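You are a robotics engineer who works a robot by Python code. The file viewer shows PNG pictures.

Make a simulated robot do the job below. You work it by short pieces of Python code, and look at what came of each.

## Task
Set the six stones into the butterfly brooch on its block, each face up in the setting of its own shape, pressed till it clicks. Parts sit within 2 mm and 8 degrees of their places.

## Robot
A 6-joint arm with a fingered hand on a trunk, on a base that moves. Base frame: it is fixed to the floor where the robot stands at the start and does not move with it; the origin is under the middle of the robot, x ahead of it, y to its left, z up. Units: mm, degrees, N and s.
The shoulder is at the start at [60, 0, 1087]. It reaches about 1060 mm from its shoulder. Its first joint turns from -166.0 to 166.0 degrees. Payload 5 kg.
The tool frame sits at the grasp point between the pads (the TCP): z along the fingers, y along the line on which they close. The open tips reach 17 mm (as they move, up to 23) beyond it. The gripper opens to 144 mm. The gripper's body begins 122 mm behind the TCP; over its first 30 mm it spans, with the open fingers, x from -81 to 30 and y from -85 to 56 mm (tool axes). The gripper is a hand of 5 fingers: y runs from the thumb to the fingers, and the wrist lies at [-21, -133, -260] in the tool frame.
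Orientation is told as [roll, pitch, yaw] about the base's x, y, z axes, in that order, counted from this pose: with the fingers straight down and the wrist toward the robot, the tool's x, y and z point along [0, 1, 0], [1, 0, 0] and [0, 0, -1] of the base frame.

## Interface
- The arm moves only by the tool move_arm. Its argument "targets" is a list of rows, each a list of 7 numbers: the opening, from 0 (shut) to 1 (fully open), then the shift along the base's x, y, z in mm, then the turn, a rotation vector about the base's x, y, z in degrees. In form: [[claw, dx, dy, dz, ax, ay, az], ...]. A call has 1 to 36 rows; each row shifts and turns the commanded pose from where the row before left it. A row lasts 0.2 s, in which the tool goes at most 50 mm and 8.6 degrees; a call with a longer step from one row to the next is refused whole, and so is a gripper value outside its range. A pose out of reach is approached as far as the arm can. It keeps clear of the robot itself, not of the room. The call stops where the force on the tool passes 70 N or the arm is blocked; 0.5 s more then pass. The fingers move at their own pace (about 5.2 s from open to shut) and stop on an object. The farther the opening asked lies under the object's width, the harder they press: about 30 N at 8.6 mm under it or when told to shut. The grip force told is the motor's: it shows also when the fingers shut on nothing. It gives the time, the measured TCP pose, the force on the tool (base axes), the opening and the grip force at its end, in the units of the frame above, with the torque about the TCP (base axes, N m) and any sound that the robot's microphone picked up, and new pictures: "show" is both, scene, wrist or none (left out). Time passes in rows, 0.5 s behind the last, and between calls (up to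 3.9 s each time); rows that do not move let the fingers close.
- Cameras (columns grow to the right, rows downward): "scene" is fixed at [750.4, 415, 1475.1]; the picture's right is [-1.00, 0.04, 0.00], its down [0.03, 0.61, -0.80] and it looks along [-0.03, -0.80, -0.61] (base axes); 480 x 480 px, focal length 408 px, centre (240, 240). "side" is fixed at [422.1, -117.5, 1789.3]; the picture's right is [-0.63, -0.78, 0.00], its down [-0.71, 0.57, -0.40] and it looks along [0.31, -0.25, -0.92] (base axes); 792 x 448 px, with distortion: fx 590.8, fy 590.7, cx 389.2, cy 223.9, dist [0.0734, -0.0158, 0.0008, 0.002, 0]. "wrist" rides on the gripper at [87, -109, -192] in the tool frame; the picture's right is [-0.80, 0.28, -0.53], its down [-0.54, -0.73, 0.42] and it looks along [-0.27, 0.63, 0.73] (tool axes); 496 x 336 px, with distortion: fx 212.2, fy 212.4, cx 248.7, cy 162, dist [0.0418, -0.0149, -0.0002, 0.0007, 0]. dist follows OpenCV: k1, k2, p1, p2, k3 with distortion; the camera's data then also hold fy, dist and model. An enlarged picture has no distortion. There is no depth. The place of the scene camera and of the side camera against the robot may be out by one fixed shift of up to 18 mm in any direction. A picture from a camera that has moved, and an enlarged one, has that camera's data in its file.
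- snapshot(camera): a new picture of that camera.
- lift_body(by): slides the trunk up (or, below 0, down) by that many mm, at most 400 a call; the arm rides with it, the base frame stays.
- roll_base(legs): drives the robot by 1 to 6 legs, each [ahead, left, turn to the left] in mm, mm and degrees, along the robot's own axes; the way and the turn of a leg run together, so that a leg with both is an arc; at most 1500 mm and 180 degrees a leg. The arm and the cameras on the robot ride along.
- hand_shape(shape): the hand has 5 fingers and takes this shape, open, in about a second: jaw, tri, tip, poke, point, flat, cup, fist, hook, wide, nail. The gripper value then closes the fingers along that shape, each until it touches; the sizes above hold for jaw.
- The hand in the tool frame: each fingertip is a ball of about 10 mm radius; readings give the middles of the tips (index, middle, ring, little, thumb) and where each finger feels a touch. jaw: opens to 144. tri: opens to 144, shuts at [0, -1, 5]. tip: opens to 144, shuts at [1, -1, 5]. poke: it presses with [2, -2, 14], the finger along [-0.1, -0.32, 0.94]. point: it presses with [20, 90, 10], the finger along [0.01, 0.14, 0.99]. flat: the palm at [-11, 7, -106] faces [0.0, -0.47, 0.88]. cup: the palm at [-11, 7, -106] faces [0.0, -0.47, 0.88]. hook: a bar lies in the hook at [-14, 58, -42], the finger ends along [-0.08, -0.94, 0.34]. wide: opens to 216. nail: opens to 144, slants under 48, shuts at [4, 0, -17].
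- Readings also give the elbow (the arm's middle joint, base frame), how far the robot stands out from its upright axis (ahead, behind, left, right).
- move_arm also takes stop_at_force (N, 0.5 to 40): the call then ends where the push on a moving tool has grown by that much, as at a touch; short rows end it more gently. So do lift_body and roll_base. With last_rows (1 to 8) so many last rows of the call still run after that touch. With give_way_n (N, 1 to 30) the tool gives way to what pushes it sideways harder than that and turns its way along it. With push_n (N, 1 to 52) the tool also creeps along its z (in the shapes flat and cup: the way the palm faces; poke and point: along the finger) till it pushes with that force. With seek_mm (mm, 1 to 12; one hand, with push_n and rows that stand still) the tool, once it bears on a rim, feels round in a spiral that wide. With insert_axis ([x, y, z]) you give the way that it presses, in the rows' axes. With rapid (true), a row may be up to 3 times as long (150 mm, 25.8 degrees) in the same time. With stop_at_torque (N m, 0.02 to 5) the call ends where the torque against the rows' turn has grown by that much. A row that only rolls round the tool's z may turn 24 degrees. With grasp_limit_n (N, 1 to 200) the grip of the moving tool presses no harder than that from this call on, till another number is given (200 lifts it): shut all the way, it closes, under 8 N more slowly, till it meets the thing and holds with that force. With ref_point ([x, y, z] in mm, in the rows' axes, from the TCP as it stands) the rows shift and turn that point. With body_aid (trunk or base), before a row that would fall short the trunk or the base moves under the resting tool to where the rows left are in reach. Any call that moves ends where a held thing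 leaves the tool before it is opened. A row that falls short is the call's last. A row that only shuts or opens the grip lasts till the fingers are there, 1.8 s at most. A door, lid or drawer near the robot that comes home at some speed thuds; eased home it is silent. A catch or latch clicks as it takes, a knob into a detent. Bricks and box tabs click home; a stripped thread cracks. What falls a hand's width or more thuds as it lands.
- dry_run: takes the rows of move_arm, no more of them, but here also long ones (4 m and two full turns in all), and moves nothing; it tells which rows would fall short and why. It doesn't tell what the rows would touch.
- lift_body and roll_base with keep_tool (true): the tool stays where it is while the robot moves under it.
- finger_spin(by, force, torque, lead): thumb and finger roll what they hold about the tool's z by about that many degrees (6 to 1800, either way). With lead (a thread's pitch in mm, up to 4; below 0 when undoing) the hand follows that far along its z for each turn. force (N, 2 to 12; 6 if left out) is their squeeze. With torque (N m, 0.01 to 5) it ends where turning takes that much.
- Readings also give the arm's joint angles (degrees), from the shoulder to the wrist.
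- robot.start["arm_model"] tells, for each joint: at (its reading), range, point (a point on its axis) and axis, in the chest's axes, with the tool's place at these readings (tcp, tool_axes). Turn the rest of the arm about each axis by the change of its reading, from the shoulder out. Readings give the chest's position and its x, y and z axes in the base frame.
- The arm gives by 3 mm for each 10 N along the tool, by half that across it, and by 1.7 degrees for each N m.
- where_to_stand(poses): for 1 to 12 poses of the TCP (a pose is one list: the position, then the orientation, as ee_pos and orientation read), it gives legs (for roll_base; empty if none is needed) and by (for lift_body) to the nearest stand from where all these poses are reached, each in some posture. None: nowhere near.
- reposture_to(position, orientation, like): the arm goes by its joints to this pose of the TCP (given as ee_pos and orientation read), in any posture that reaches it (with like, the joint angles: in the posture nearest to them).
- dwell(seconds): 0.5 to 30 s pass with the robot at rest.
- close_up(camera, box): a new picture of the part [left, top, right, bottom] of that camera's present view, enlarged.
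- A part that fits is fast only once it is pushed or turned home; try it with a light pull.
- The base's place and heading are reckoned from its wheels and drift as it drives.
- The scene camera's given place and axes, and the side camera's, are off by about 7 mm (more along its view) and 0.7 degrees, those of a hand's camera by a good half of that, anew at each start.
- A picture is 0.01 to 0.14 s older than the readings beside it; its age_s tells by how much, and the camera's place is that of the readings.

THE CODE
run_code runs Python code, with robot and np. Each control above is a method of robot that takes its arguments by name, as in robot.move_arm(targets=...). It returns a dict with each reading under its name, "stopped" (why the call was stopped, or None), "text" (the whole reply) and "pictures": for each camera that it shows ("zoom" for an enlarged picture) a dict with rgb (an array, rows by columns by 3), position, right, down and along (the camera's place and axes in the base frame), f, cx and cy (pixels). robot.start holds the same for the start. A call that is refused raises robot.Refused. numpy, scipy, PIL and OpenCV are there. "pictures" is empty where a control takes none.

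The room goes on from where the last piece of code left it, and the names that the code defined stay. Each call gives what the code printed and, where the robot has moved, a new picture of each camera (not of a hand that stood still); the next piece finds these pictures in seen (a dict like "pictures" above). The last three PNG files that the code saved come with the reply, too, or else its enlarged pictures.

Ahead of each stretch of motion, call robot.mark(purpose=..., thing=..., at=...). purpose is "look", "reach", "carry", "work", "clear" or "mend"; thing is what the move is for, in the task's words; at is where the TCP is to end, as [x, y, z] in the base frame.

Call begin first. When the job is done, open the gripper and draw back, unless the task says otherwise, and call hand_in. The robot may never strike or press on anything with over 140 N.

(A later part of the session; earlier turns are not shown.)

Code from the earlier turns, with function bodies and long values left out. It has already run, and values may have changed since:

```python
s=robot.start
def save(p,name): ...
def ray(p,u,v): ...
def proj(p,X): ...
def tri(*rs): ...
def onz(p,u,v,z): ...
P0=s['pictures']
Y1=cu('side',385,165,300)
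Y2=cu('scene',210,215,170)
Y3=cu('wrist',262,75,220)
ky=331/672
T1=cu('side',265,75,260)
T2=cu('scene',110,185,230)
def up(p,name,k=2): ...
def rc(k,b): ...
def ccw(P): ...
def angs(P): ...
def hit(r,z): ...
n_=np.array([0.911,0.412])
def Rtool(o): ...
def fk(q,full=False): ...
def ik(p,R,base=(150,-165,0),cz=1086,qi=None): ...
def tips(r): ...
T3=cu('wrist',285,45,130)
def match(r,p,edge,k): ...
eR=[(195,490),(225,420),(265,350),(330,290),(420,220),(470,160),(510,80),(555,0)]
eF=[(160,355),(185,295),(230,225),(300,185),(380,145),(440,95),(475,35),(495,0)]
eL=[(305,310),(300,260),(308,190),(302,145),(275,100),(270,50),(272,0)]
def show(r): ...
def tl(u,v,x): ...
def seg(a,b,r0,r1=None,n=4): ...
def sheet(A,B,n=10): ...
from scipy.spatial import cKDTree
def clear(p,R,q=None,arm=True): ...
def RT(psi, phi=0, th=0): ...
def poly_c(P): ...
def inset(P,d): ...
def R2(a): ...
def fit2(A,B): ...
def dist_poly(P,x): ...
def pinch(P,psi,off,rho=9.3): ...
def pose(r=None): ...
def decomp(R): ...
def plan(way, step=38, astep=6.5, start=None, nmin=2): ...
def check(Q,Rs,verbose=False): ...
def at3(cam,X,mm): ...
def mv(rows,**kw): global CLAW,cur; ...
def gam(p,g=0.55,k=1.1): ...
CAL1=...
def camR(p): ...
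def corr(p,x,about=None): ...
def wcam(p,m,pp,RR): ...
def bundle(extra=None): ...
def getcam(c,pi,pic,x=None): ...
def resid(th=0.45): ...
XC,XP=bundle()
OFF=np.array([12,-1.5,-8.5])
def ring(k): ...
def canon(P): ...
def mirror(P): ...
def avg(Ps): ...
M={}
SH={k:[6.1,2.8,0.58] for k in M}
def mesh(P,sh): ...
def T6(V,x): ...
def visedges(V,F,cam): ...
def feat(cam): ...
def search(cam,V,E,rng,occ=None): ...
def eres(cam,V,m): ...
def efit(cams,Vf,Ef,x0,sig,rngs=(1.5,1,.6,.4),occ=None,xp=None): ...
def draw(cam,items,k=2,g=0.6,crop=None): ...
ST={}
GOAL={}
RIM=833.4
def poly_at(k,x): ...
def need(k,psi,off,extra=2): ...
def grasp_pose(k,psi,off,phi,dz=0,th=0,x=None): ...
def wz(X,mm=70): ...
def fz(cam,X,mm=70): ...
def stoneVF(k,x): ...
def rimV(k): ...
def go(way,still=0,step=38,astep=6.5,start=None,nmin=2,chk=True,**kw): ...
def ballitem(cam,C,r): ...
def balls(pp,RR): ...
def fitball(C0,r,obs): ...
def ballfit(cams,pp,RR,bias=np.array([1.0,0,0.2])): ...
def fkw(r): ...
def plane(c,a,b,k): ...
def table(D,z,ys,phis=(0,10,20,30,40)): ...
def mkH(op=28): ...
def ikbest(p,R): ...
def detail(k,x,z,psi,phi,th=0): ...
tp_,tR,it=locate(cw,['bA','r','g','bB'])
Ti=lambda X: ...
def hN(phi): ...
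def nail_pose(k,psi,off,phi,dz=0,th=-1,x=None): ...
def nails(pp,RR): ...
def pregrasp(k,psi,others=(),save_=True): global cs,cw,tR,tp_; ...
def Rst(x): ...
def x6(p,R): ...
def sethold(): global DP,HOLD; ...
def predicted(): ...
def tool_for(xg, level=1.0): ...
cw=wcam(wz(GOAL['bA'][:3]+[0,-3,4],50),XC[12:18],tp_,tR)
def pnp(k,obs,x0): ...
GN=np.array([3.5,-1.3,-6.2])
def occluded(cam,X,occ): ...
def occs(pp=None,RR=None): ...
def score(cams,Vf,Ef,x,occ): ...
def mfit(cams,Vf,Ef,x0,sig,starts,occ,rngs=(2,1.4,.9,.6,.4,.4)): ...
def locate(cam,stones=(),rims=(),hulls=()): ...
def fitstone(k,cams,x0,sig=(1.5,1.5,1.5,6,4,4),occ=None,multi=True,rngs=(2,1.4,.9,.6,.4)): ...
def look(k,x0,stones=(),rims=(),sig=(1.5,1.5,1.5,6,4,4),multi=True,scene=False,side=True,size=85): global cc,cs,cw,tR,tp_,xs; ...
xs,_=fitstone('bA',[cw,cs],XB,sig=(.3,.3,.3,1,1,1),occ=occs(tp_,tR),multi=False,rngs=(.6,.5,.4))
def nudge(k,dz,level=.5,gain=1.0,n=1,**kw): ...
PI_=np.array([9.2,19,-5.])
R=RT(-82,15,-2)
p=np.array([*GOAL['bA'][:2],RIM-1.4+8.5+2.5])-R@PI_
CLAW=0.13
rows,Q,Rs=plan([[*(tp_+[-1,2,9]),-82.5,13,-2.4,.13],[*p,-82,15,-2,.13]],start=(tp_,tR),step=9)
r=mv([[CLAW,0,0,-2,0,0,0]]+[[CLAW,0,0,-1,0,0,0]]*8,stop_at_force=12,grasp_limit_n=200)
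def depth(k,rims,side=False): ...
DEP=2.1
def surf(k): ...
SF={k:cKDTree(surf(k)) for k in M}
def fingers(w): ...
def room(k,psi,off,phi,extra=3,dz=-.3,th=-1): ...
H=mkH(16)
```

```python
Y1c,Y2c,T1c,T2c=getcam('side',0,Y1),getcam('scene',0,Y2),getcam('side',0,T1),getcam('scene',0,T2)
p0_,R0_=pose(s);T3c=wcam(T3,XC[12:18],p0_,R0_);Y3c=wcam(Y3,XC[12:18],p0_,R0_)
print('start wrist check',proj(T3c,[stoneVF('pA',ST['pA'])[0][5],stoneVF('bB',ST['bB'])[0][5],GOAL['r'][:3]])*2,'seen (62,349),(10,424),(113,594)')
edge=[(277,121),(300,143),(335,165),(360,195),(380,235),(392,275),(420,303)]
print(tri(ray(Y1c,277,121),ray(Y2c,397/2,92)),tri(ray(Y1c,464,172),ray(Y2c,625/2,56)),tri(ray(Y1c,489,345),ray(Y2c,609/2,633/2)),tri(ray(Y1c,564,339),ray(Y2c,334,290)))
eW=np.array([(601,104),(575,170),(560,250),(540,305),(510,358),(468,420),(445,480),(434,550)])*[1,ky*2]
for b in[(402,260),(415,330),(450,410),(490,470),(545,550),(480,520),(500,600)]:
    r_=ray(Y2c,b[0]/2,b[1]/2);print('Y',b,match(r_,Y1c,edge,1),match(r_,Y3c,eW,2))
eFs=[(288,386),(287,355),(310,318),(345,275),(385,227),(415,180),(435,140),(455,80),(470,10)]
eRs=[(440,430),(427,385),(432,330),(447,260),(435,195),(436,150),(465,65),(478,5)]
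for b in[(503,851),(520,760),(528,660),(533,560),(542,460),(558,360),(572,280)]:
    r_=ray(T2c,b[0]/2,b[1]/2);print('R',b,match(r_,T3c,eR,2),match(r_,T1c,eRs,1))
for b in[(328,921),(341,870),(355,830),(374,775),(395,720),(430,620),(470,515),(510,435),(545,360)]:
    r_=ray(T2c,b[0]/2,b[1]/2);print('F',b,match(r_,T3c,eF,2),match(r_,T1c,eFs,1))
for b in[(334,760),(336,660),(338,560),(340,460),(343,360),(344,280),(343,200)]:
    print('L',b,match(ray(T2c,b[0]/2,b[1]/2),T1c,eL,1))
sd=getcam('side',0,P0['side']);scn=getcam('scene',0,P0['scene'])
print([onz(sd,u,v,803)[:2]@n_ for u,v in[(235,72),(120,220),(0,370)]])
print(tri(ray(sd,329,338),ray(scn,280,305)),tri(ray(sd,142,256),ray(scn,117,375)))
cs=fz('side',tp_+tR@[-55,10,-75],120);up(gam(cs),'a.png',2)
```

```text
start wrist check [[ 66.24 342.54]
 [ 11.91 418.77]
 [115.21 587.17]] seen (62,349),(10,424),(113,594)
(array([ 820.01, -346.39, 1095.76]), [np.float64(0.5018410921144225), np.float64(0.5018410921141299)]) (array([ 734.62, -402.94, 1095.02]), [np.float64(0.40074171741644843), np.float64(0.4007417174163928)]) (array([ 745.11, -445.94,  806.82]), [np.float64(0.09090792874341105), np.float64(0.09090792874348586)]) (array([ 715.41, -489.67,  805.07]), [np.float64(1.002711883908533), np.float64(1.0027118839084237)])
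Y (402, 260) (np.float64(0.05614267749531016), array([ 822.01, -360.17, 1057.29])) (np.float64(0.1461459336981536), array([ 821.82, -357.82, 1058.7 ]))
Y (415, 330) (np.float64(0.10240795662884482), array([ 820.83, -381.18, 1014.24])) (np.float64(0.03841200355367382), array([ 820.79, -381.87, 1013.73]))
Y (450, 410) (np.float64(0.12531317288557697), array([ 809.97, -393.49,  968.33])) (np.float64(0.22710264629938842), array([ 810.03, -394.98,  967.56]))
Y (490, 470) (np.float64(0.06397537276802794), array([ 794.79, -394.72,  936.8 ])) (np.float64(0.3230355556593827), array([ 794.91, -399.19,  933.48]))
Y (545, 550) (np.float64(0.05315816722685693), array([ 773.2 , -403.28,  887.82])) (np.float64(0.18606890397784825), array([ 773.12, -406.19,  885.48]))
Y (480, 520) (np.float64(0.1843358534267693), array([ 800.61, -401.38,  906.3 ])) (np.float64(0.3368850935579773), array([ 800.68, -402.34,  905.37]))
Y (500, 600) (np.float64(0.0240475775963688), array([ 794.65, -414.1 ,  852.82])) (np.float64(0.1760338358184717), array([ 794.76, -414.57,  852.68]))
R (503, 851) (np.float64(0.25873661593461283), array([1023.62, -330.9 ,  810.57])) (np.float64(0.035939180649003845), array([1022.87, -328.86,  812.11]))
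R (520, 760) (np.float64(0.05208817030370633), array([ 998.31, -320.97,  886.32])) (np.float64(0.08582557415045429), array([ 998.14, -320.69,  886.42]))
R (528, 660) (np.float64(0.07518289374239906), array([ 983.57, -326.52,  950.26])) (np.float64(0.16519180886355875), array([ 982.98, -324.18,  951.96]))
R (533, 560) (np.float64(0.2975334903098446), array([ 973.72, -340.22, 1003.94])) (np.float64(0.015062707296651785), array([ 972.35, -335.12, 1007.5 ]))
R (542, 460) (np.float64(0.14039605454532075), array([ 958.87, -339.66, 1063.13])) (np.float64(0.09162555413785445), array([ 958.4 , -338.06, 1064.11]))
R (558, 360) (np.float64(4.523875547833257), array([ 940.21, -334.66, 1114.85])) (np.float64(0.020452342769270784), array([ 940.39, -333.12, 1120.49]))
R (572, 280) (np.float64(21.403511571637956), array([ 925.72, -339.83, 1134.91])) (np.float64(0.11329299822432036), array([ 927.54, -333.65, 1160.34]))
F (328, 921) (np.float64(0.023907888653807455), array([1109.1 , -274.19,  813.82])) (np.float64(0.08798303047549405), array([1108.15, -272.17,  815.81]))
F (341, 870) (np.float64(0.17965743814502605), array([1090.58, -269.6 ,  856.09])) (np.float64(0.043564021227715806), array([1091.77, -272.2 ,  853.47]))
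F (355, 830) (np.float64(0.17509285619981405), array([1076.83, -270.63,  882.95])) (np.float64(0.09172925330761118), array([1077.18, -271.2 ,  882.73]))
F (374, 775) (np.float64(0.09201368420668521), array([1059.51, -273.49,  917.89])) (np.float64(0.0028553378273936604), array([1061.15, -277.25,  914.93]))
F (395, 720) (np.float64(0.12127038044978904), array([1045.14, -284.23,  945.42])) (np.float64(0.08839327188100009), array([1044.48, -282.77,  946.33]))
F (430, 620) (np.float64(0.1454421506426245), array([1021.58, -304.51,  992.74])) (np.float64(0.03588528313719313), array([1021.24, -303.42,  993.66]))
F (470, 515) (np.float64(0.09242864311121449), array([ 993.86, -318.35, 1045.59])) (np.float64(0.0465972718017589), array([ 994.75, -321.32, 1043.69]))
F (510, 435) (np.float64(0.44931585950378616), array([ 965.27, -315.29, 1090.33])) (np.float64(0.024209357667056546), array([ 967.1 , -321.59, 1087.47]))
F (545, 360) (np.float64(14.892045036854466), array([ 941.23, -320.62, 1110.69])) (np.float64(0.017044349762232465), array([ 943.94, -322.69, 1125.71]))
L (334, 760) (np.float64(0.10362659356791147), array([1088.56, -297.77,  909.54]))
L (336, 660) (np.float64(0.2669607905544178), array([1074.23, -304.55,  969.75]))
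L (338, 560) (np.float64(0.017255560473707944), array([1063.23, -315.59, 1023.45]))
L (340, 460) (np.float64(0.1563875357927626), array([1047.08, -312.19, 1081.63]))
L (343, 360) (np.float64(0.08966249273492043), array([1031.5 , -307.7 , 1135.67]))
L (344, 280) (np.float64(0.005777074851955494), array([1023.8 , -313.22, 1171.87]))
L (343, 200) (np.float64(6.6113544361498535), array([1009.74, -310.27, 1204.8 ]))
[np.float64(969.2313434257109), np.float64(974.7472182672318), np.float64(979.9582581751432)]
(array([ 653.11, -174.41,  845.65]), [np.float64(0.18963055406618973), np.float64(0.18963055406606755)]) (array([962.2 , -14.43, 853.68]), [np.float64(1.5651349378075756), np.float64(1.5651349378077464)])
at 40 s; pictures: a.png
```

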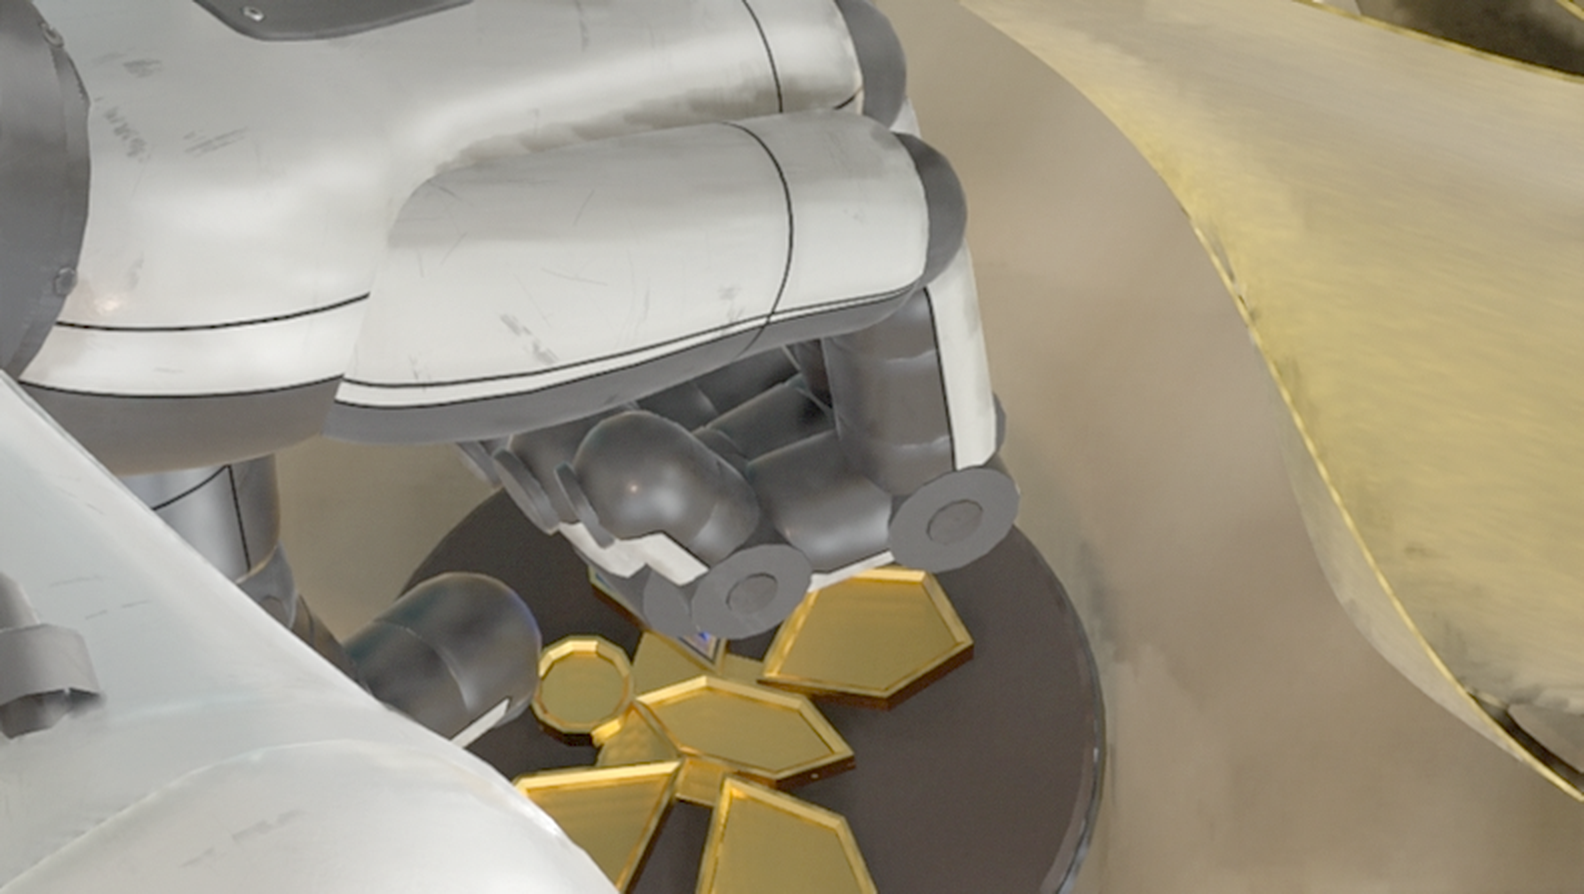

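```python
def tray_(c,u,v,k,pp,RR):
    o,d=ray(c,u/k,v/k);return RR.T@(o-pp),RR.T@d
pa,Ra=pose(CAL1['r']);ca=getcam('side',0,CAL1['sd'])
print('little DIP face',tri(tray_(cs,752,592,2,tp_,tR),tray_(ca,886,150,2,pa,Ra)))
print('little tip',tri(tray_(cs,640,478,2,tp_,tR),tray_(ca,685,118,2,pa,Ra)))
o,d=tray_(cs,954,520,2,tp_,tR);print('PIP face',[o+d*(x-o[0])/d[0] for x in(-66,-69,-72)])
o,d=tray_(cs,880,215,2,tp_,tR);print('MCP',[o+d*(x-o[0])/d[0] for x in(-60,-64,-68)], 'px/mm',2*cs['f']/((tp_+tR@[-60,0,-65]-cs['position'])@cs['along']))
YL=np.array([(793,-432,805),(795,-414,853),(801,-401,906),(810,-393,968),(821,-381,1014),(822,-359,1058),(820,-346,1098)])
YF=np.array([(745,-446,805),(773,-403,888),(795,-395,936),(810,-393,968)])
yel=np.vstack([sheet(YL,YL+[-85,-57,0],16),sheet(YL,YL+[18,-75,0]),sheet(YL,YF,8)])
TR=np.array([(1023,-329,810),(998,-320,886),(983,-324,951),(972,-335,1006),(958,-338,1064),(940,-333,1120),(927,-333,1160),(905,-325,1255)])
TF=np.array([(1108,-272,810),(1091,-270,855),(1077,-271,883),(1060,-274,917),(1045,-283,946),(1021,-303,993),(994,-318,1045),(966,-316,1089),(944,-322,1125),(905,-325,1255)])
TL=np.array([(1118,-300,810),(1088,-297,910),(1074,-304,970),(1063,-315,1023),(1047,-312,1081),(1031,-307,1136),(1012,-310,1205),(1003,-303,1255)])
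teal=np.vstack([sheet(TR,TF,20),sheet(TF,TL),sheet(TR,TR+[15,-75,0])])
KY=cKDTree(yel);KT=cKDTree(teal)
bt=np.array([np.array([653,-176,850.])*(1-t)+np.array([962,-16,854.])*t for t in np.linspace(0,1,60)]);KB=cKDTree(bt)
OFF=np.zeros(3);BASE=(161,-165.3,0);CZ=1086.5
def clear(p,R,q=None,arm=True):
    S=np.c_[H[:,:3]@R.T+p,H[:,3]];e=0
    if arm:
        q,e,pts=ik(p,R,base=BASE,cz=CZ,qi=q)
        S=np.vstack([S,seg(pts[4],pts[5],50,50,8)])
    return dict(y=(KY.query(S[:,:3])[0]-S[:,3]).min(),t=(KT.query(S[:,:3])[0]-S[:,3]).min(),w=(972-S[:,:2]@n_-S[:,3]).min(),b=(KB.query(S[:,:3])[0]-S[:,3]).min(),e=e),q
```

```text
little DIP face (array([-59.13,  -5.55, -62.8 ]), [np.float64(0.17957170503317954), np.float64(0.17957170503316766)])
little tip (array([-49.04,  -9.87, -84.67]), [np.float64(0.5351209644980095), np.float64(0.5351209644979631)])
PIP face [array([-66.  ,  23.77, -53.22]), array([-69.  ,  22.06, -57.16]), array([-72.  ,  20.36, -61.1 ])]
MCP [array([ -60.  ,   31.83, -104.79]), array([ -64.  ,   29.52, -109.64]), array([ -68.  ,   27.22, -114.48])] px/mm 7.438984972667814
at 40 s; pictures: none, as the robot has not moved
```

```python
def mkH(op=28):
    yi=op/2+9.5;yt=-op/2-12.5
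    H=[]
    pip=(7,yi*.8+44,-57)
    H+=seg((3,yi,-17.4),(3,yi+22,-29),10,12,3)+seg((3,yi+22,-29),pip,12,13,3)+seg(pip,(15,40,-108),13,15)
    H+=seg((1.5,yt,-16.7),(-2,yt-30,-28),11.5,15,4)+seg((-2,yt-30,-28),(0,yt*.5-45,-68),14,15,4)+seg((2,yt*.4-45,-82),(5,-45,-130),23)
    for x,y,z in[(13,34,-117),(-11,39,-115),(-36,34,-118),(-62,22,-118)]:
        H+=seg((x,y,z),(-21+(x+21)*.7,-62,-170),19,23,7)
    for x,y,z in[(-12,45,-42),(-36,40,-52)]:
        H+=seg((x,y,z),(x,y-4,z-58),13)+seg((x,y,z),(x+2,y-38,z),13,n=3)
    H+=seg((-61,25,-59),(-65,29,-110),12,13,5)+seg((-61,25,-59),(-52,-3,-63),12,11.5,4)+seg((-52,-3,-63),(-51,-10,-87),11,10,3)
    H+=seg((-21,-82,-194),(-21,-133,-260),40,50,5)
    H+=seg((10,-100,-195),(88,-114,-203),9,9,5)+[[93,-117,-206,21]]
    return np.array(H)
H=mkH(20)
def ikbest(p,R):
    for qi in([0,50,0,60,-60,60,40.],[0,50,0,60,0,50,-90.],[10,50,0,70,60,30,-140.],[20,40,0,90,-120,40,80.]):
        q,e,pts=ik(p,R,base=BASE,cz=CZ,qi=np.array(qi,float))
        if e<.5 and q[5]>0: return q
    return q
def surf_at(k,x):
    return T6((SF[k].data-(GOAL[k][:3]-[0,0,DEP]))@Rst(GOAL[k]),x)
LEFT=['pA','pB','r','g','bB']
def pickroom(k,psi,off,phi,th=-1,x=None):
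    x=ST[k] if x is None else x
    dev,w,com,out=pinch(poly_at(k,x),psi,off,rho=6.8);c=(out[0][0]+out[1][0])/2;R=RT(psi,phi,th)
    p=np.array([*c,x[2]+hN(phi)])-R@GN;S=fingers(w+10);X=S[:,:3]@R.T+p
    res={j:round(float((cKDTree(surf_at(j,ST[j])).query(X)[0]-S[:,3]).min()),1) for j in LEFT if j!=k}
    q=ikbest(p,R);d,q=clear(p,R,q)
    print('pick',k,psi,off,phi,'dev %.0f'%dev,{j:v for j,v in res.items() if v<5},{a:round(float(v)) for a,v in d.items()},q.round(0))
for ph in(30,33,36,40):
    pickroom('pA',0,-2,ph);pickroom('pA',0,2,ph)
print([(o,round(pinch(poly_at('pA',ST['pA']),0,o,6.8)[0])) for o in range(-6,5)],(poly_at('pA',ST['pA'])-ST['pA'][:2]))
print([(o,round(pinch(poly_at('pB',ST['pB']),-58,o,6.8)[0])) for o in range(-6,5)])
pickroom('pA',40,1,30);pickroom('pA',40,1,36)
for ph in(22,26,30): pickroom('pB',-57,-2,ph);room('pB',-63.5,-2,ph)
for ps,ph in((-20,20),(-5,20),(10,20)): pickroom('r',ps,0,ph)
for ph in(15,20,25): pickroom('g',40,0,ph);room('g',-54,0,ph)
room('pA',-46,-2,33)
```

```text
pick pA 0 -2 30 dev 4 {} {'y': 153, 't': -7, 'w': 25, 'b': 75, 'e': 0} [ -2.  64.   0.  55. -61.  38.  19.]
pick pA 0 2 30 dev 4 {} {'y': 156, 't': -6, 'w': 24, 'b': 73, 'e': 0} [ -2.  64.   0.  55. -61.  38.  19.]
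pick pA 0 -2 33 dev 4 {} {'y': 163, 't': -5, 'w': 24, 'b': 64, 'e': 0} [ -3.  64.   0.  55. -66.  40.  21.]
pick pA 0 2 33 dev 4 {} {'y': 167, 't': -3, 'w': 23, 'b': 63, 'e': 0} [ -3.  65.   0.  54. -66.  40.  21.]
pick pA 0 -2 36 dev 4 {} {'y': 173, 't': -2, 'w': 24, 'b': 53, 'e': 0} [ -4.  65.   0.  54. -70.  42.  23.]
pick pA 0 2 36 dev 4 {} {'y': 176, 't': 1, 'w': 22, 'b': 52, 'e': 0} [ -4.  65.   0.  54. -70.  42.  23.]
pick pA 0 -2 40 dev 4 {} {'y': 184, 't': 2, 'w': 21, 'b': 39, 'e': 0} [ -5.  66.   0.  53. -76.  45.  24.]
pick pA 0 2 40 dev 4 {} {'y': 187, 't': 6, 'w': 20, 'b': 37, 'e': 0} [ -5.  66.   0.  53. -76.  45.  24.]
[(-6, 22), (-5, 11), (-4, 4), (-3, 4), (-2, 4), (-1, 4), (0, 4), (1, 4), (2, 4), (3, 4), (4, 4)] [[ -8.05  12.33]
 [ -8.36  -3.94]
 [  0.2  -13.18]
 [  9.36  -6.05]
 [  8.55   7.77]]
[(-6, 29), (-5, 17), (-4, 5), (-3, 3), (-2, 3), (-1, 3), (0, 3), (1, 3), (2, 3), (3, 3), (4, 3)]
pick pA 40 1 30 dev 8 {} {'y': 61, 't': 2, 'w': 40, 'b': 112, 'e': 0} [  7.  57.   0.  67.  36.  16. -97.]
pick pA 40 1 36 dev 8 {} {'y': 77, 't': 8, 'w': 41, 'b': 91, 'e': 0} [   5.   56.    0.   72.   55.    7. -114.]
pick pB -57 -2 22 dev 4 {} {'y': 206, 't': 84, 'w': 26, 'b': 59, 'e': 0} [-11.  65.   0.  50. -69.  88.  50.]
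pB -63.5 -2 22 dev 4 {'pA': 2.1, 'g': -2.3} y14 t75 [-69.  71.  63.]
pick pB -57 -2 26 dev 4 {} {'y': 212, 't': 84, 'w': 16, 'b': 58, 'e': 0} [-11.  70.   0.  42. -72.  96.  43.]
pB -63.5 -2 26 dev 4 {'pA': 2.0, 'g': -2.5} y18 t70 [-71.  77.  59.]
pick pB -57 -2 30 dev 4 {} {'y': 216, 't': 85, 'w': 7, 'b': 57, 'e': 0} [-12.  76.   0.  31. -77. 105.  34.]
pB -63.5 -2 30 dev 4 {'pA': 1.7, 'g': -2.8} y22 t64 [-73.  82.  54.]
pick r -20 0 20 dev 14 {} {'y': 263, 't': 106, 'w': -2, 'b': 44, 'e': 0} [-13.  67.   0.  47. -61.  60.  34.]
pick r -5 0 20 dev 14 {} {'y': 245, 't': 107, 'w': -1, 'b': 49, 'e': 0} [-11.  60.   0.  59. -56.  42.  30.]
pick r 10 0 20 dev 14 {} {'y': 218, 't': 114, 'w': -2, 'b': 58, 'e': 0} [ -8.  56.   0.  67. -46.  27.  16.]
pick g 40 0 15 dev 1 {} {'y': 53, 't': 29, 'w': 50, 'b': 135, 'e': 0} [  8.  58.   0.  64.  29.  33. -90.]
g -54 0 15 dev 0 {'bA': -0.3, 'bB': 0.1, 'pB': -0.5, 'pA': -0.3} y15 t62 [-67.  55.  67.]
pick g 40 0 20 dev 1 {} {'y': 66, 't': 35, 'w': 52, 'b': 118, 'e': 0} [  6.  55.   0.  69.  33.  26. -92.]
g -54 0 20 dev 0 {'bA': -0.6, 'bB': -0.2, 'pB': -0.4, 'pA': -0.4} y24 t54 [-69.  61.  62.]
pick g 40 0 25 dev 1 {} {'y': 81, 't': 41, 'w': 53, 'b': 100, 'e': 0} [  5.  53.   0.  73.  38.  18. -96.]
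g -54 0 25 dev 0 {'bA': -0.9, 'bB': -0.5, 'pB': -0.6, 'pA': -0.4} y29 t48 [-71.  68.  57.]
pA -46 -2 33 dev 3 {'pB': 1.6, 'g': -3.0} y34 t43 [-77.  68.  50.]
at 40 s; pictures: none, as the robot has not moved
```

```python
_mk=mkH
def mkH(op=28):
    h=_mk(op);yi=op/2+9.5;pip=(7,yi*.8+50,-52)
    return np.vstack([seg((3,yi,-17),(3,yi+19,-27),10,12,3)+seg((3,yi+19,-27),pip,12,13,3)+seg(pip,(15,40,-108),13,15),h[10:]])
H=mkH(20)
gp=nail_pose('pB',-57,1.5,24,0)
way=[[*(tp_+[2,14,14]),-79,16,-1.4,.14],[gp[0]-12,gp[1]-32,838,-61,22.5,-1,.14],[*(gp+[0,0,3.5]),-57,24,-1,.14]]
robot.mark(purpose='reach',thing='purple wing stone',at=list(gp))
r=go(way,start=(tp_,tR),step=34)
def pregrasp(k,psi,others=(),size=85):
    global cw,cs,tp_,tR
    cw=wz(ST[k][:3]+[0,0,7],size);cs=fz('side',ST[k][:3],110)
    tp_,tR,it=locate(cw,[k,*others]);d=gp-tp_
    print('true',tp_,decomp(tR),'to go',d,'along/lateral',R2(-psi)@d[:2])
    save(draw(cw,[it],2.5),'a.png');up(gam(cs),'b.png',1.5)
pregrasp('pB',-57,['g'])
def brooch(ks,name='c.png'):
    c1=fz('side',np.array([857,-335,833.]),95);c2=fz('scene',np.array([857,-333,835.]),95);I=[[],[]]
    for k in ks:
        V,F=mesh(M[k],SH[k]);n=len(M[k])
        x,info,s_=mfit([c1,c2],lambda x,i:T6(V,x),lambda V,c:[e for e in visedges(V,F,c) if e[0]>=n],GOAL[k][:6]-[0,0,2.1,0,0,0],(.7,.7,.7,3,3,3),[np.zeros(6),np.eye(6)[2]*.7,-np.eye(6)[2]*.7],occs(),(.9,.6,.4))
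        print(k,'rel',x-GOAL[k][:6],info,round(s_))
        for i,c in enumerate((c1,c2)): I[i].append((T6(V,x),[e for e in visedges(T6(V,x),F,c) if e[0]>=n],(255,255,0)))
    a=draw(c1,I[0],1.7,.8)[:,280:1080];b=draw(c2,I[1],1.7,.8)[:a.shape[0]];save(np.hstack([a,b]),name)
brooch(['bA'])
```

```text
pinch dev 3.9 width 17.2 com 1.2
{'y': 28.7, 't': 23.3, 'w': 17.2, 'b': 59.6, 'e': 0.0} 10 rows
{'stopped': None, 'clock': 42.5, 'ee_pos': [940.2, -175.5, 806.6], 'orientation': [-24.3, 1.5, -57.3], 'wrist_force': [-0.3, 0.6, 0.8], 'moment': [0.0, 0.0, 0.03], 'gripper_width': 20.2, 'gripper_force': 0.2}
{'fingertips': [[3.2, 21.0, -15.7], [-11.6, -5.1, -67.1], [-35.0, -10.1, -79.0], [-52.7, -11.9, -87.5], [3.3, -22.6, -17.8]], 'joint angles': [-11.2, 68.7, 0.0, 43.8, -70.6, 93.7, 45.0], 'elbow': [558.1, -96.4, 1180.3], "joints allow a turn about the tool's z of": [10.0, -110.0], 'robot x, y, heading': [161.9, -166.0, -0.2], 'chest position': [161.1, -165.0, 1087.1]}
tool correction [-1.09 -0.55  0.75  0.    0.01  0.  ] (0.043, [112]) 55
true [ 939.11 -176.05  807.35] [-57.3  24.3  -1.5] to go [ 1.5  -0.42 -2.18] along/lateral [1.16 1.03]
bA rel [ 0.   -0.02 -1.82  0.44 -1.48 -0.12] (0.027, [157, 0]) 74
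at 42 s; pictures: scene, wrist, side, a.png, b.png, c.png
```

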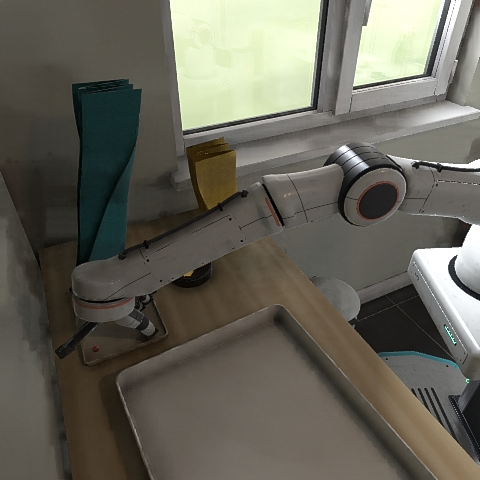

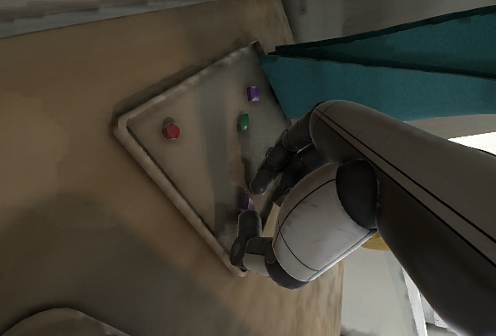

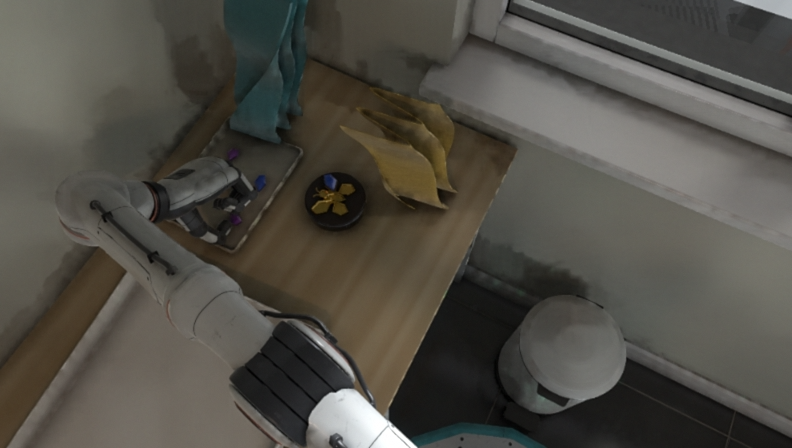

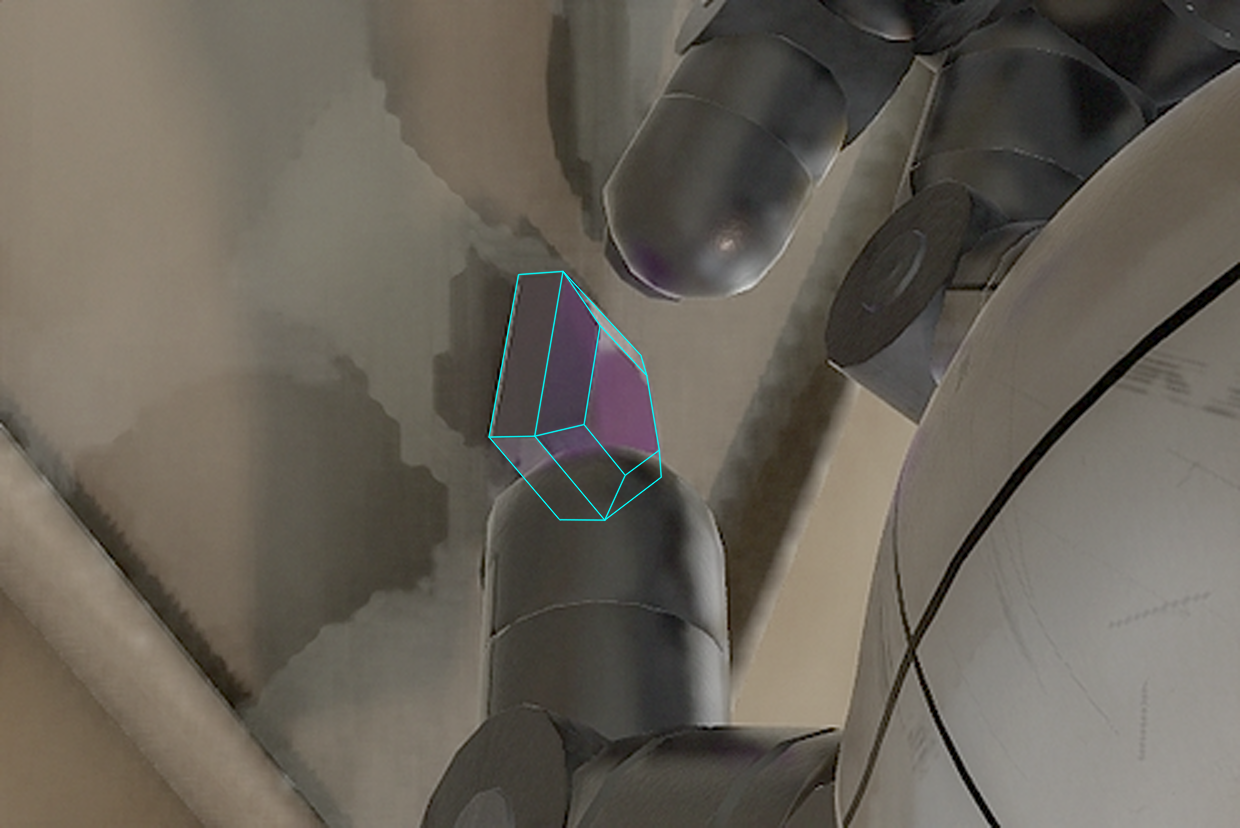

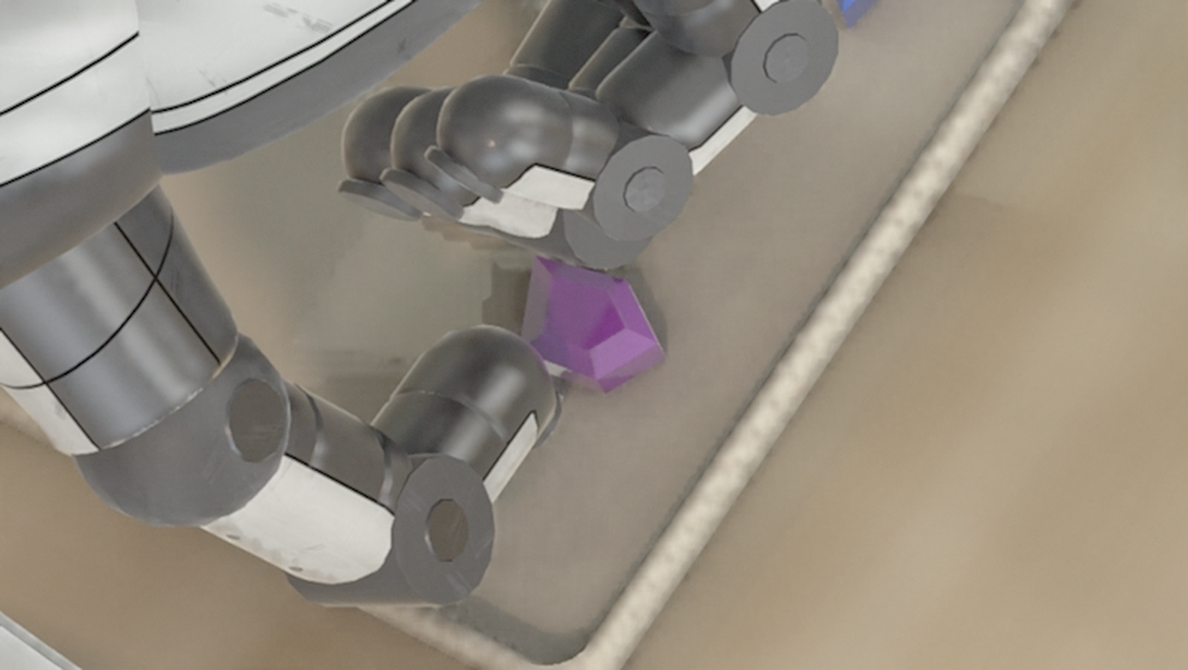

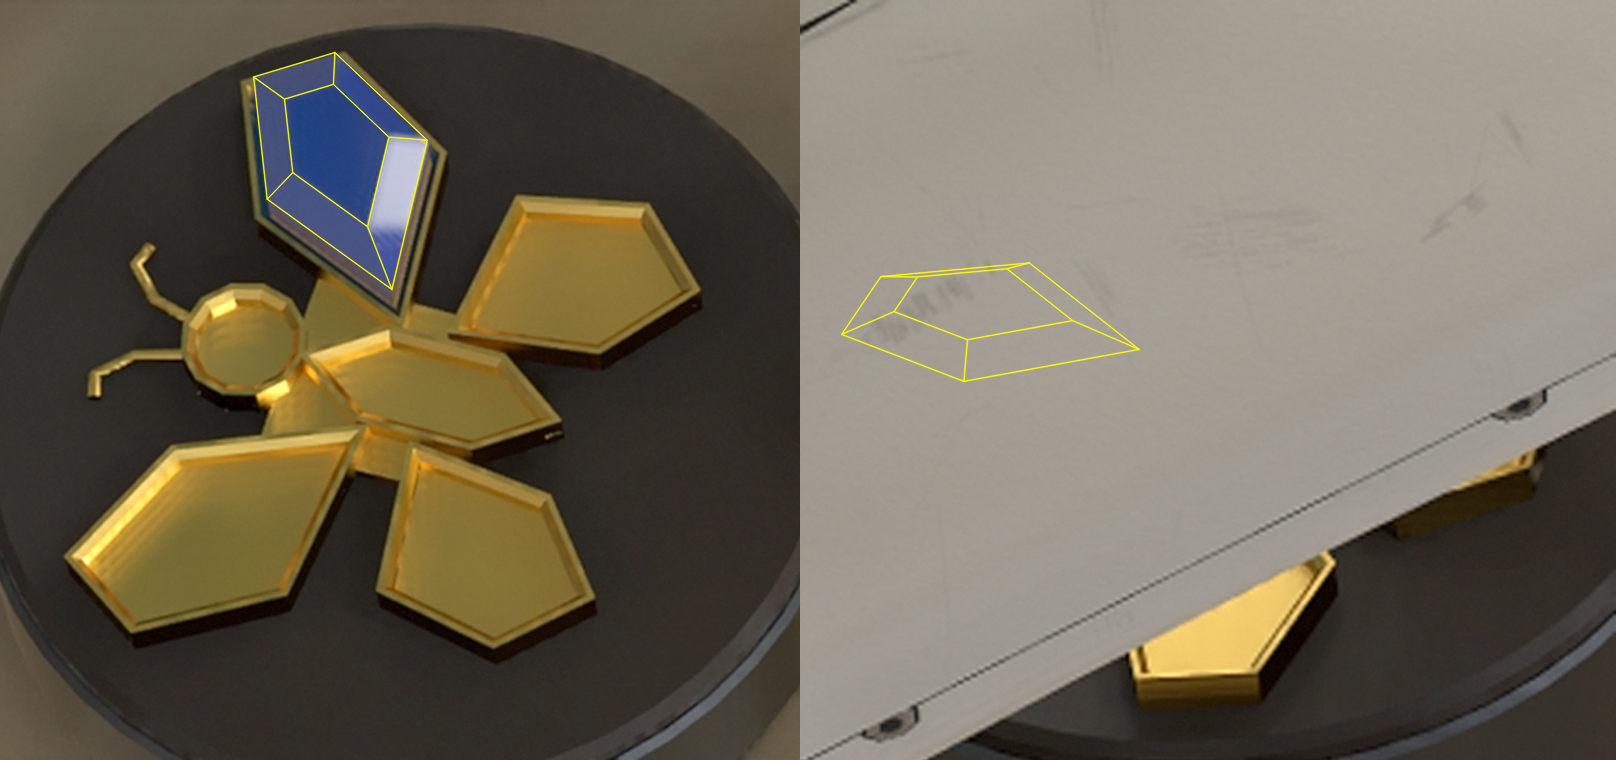

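```python
def grab(k,others=(),dz=-.2,F=3):
    d=gp-tp_+[0,0,dz]
    mv([[CLAW,*(d*[.8,.8,.6]),0,0,0],[CLAW,*(d*[.2,.2,.4]),0,0,0],[0,0,0,0,0,0,0],[0,0,0,0,0,0,0]],grasp_limit_n=F)
    look(k,ST[k],stones=others,sig=(1.2,1.2,.3,4,2,2),size=85 if not others else 130)
grab('pB',['g','r'])
```

```text
{'stopped': None, 'clock': 44.3, 'ee_pos': [939.7, -176.5, 802.9], 'orientation': [-24.2, 1.6, -57.3], 'wrist_force': [0.0, 1.2, 1.1], 'moment': [0.0, 0.0, -0.02], 'gripper_width': 9.5, 'gripper_force': 3.1}
{'mean force': [0.33, 0.1, 0.97], 'fingertips': [[5.0, 13.7, -15.0], [-11.1, -5.0, -73.5], [-34.9, -10.9, -85.2], [-51.5, -9.9, -92.9], [3.5, -17.8, -18.4]], 'touch': [[0.2, 6.6, -7.3], None, None, None, [0.0, -10.2, -6.6]], 'joint angles': [-11.1, 69.0, 0.0, 43.7, -70.5, 93.4, 45.2], 'elbow': [556.9, -99.0, 1178.9], "joints allow a turn about the tool's z of": [10.0, -110.0], 'robot x, y, heading': [161.9, -166.0, -0.2], 'chest position': [161.0, -164.9, 1087.1]}
numpy/_core/fromnumeric.py:3860: RuntimeWarning: Mean of empty slice.
  return _methods._mean(a, axis=axis, dtype=dtype,
numpy/_core/_methods.py:144: RuntimeWarning: invalid value encountered in scalar divide
  ret = ret.dtype.type(ret / rcount)
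tool correction [-0.5 -0.4  0.8  0.   0.   0. ] (nan, [0]) 0
pB pose [ 943.16 -173.01  805.04    2.22    0.96   -0.71] (0.03, [66, 110]) 72
tool [ 939.2 -176.9  803.7] [-57.3  24.2  -1.6] stone in tool [ 4.42 -1.17 -3.42]
at 44 s; pictures: scene, wrist, side, a.png, b.png
```

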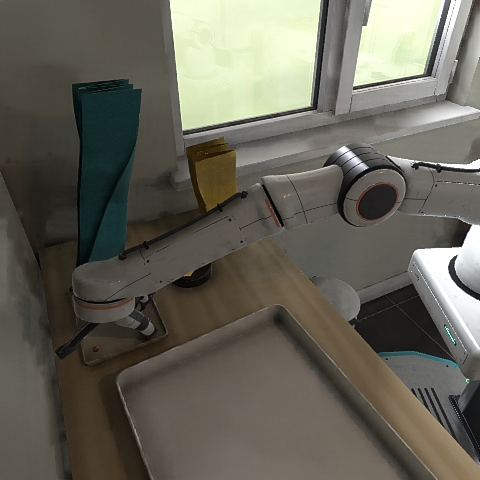

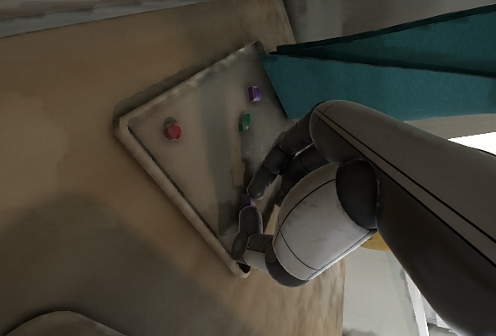

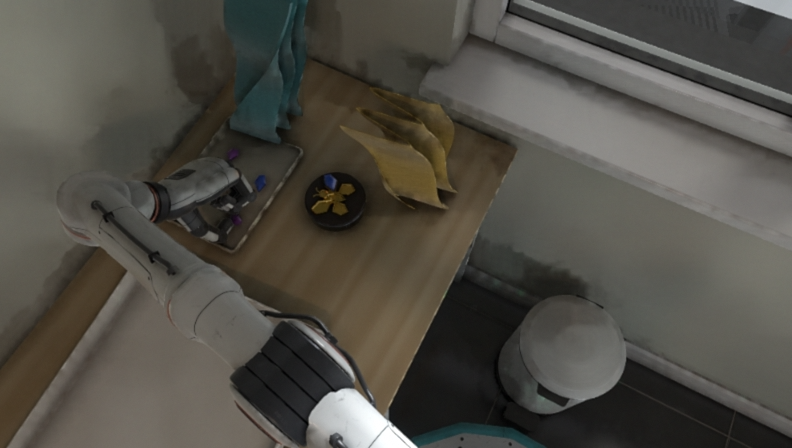

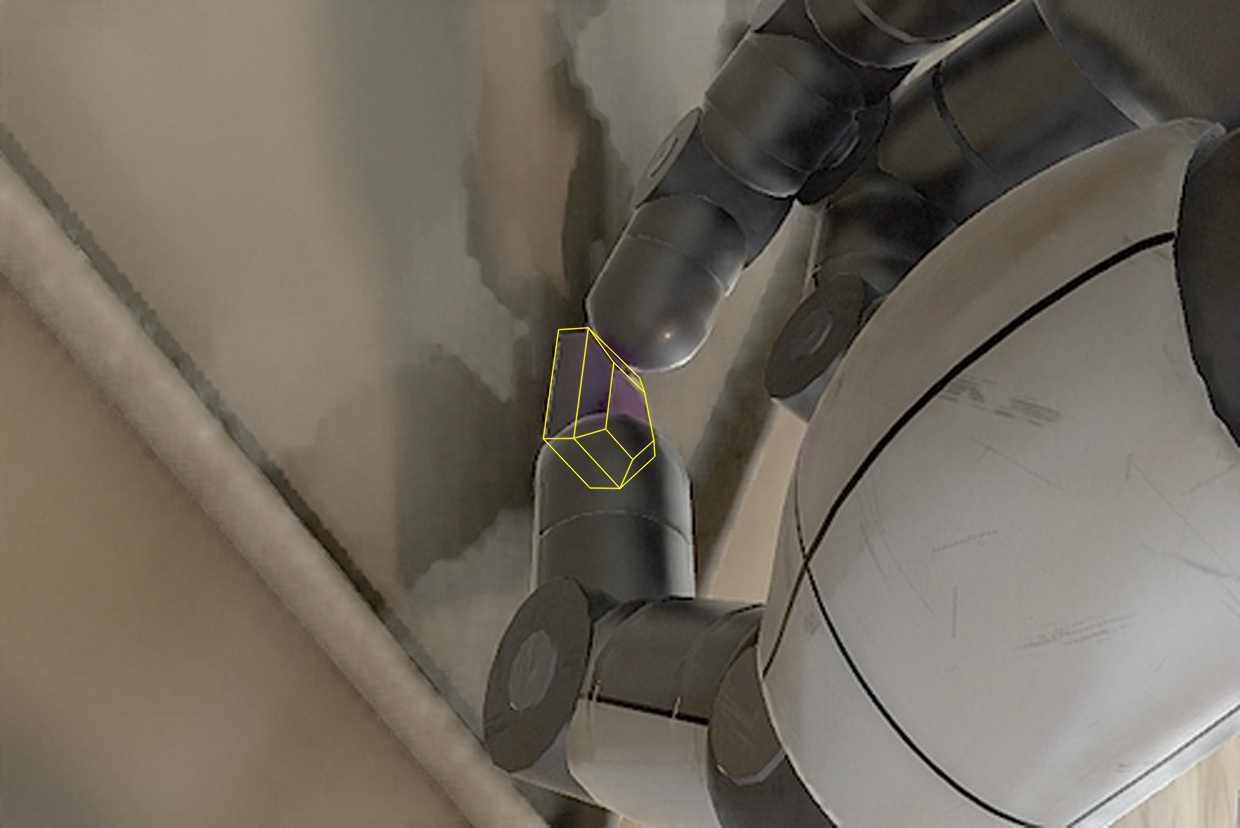

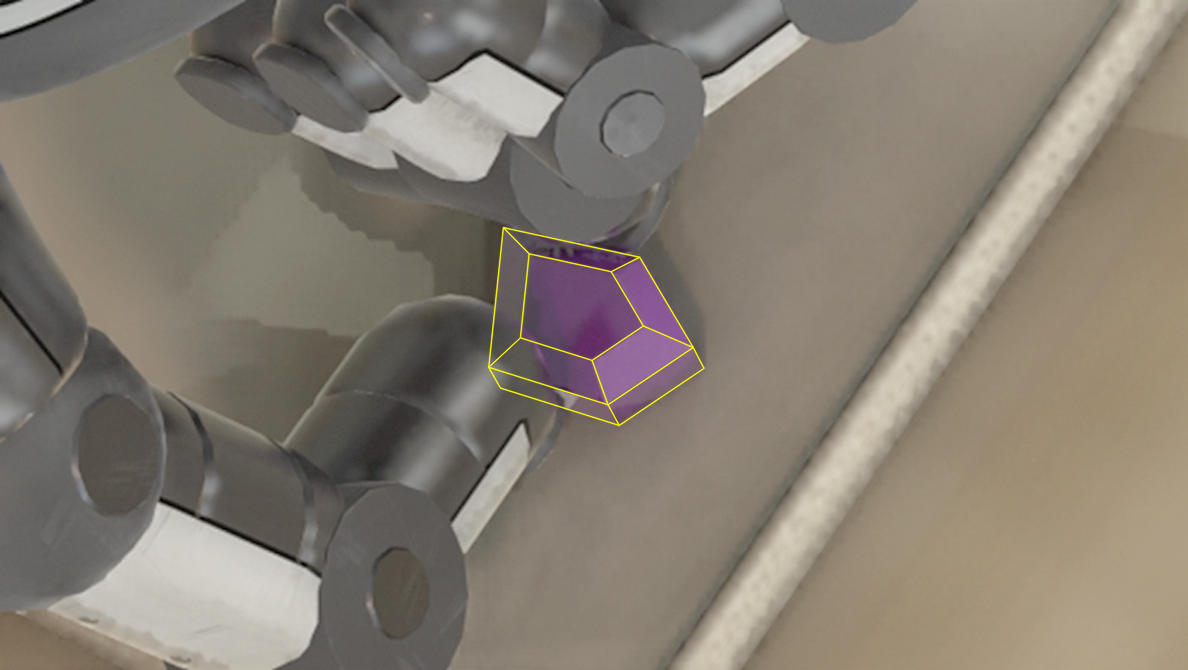

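```python
def carry(k,thing,via,dz=5,level=0,step=30,astep=6.5):
    sethold();p1,R1_=tool_for(GOAL[k][:6]+[0,0,dz,0,0,0],level);a1=decomp(R1_);a0=decomp(tR);print(p1,a1)
    robot.mark(purpose='carry',thing=thing,at=list(p1-[0,0,dz]))
    way=[[*(tp_+(p1-tp_)*[f,f,0]+o),*(a0+(a1-a0)*g),0] for f,g,o in via]+[[*p1,*a1,0]]
    return go(way,start=(tp_,tR),step=step,astep=astep)
H=mkH(10)
carry('pB','purple wing stone',[(.04,.03,[0,0,16]),(.45,.5,[0,0,37])])
print(predicted());look('pB',predicted(),rims=['pB','bB','r','g','pA'],size=90,sig=(1.5,1.5,1.5,5,8,8));print(xs-GOAL['pB'][:6])
```

```text
[ 826.39 -332.24  837.06] [-67.22  24.29  -1.79]
{'y': 16.7, 't': 43.0, 'w': 17.2, 'b': 60.5, 'e': 0.0} 10 rows
{'stopped': None, 'clock': 46.7, 'ee_pos': [827.3, -332.6, 837.7], 'orientation': [-24.6, 1.8, -67.2], 'wrist_force': [0.2, 0.3, 0.1], 'moment': [0.02, -0.01, 0.02], 'gripper_width': 9.4, 'gripper_force': 3.3}
{'fingertips': [[5.0, 13.7, -15.0], [-12.2, -4.8, -74.7], [-35.9, -9.5, -86.2], [-51.4, -9.7, -94.3], [3.5, -17.8, -18.4]], 'touch': [[-0.7, 7.4, -6.7], None, None, None, [-0.9, -9.6, -5.4]], 'joint angles': [1.5, 47.0, 0.0, 79.2, -68.6, 79.3, 58.3], 'elbow': [504.6, -171.0, 1299.4], "joints allow a turn about the tool's z of": [50.0, -150.0], 'robot x, y, heading': [161.9, -166.0, -0.2], 'chest position': [161.9, -163.8, 1085.5]}
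[ 831.38 -329.85  839.81   -7.67    0.85   -0.42]
tool correction [-0.34  0.39  0.85 -0.04  0.04  0.08] (0.052, [278]) 206
pB pose [ 830.04 -329.96  839.07   -7.26   -0.42    0.36] (0.023, [64, 112]) 102
tool [ 826.96 -332.21  838.55] [-67.12  24.66  -1.78] stone in tool [ 3.17 -0.89 -2.  ]
[-0.92 -0.87  5.67  0.45 -0.42  0.36]
at 47 s; pictures: scene, wrist, side, a.png, b.png
```

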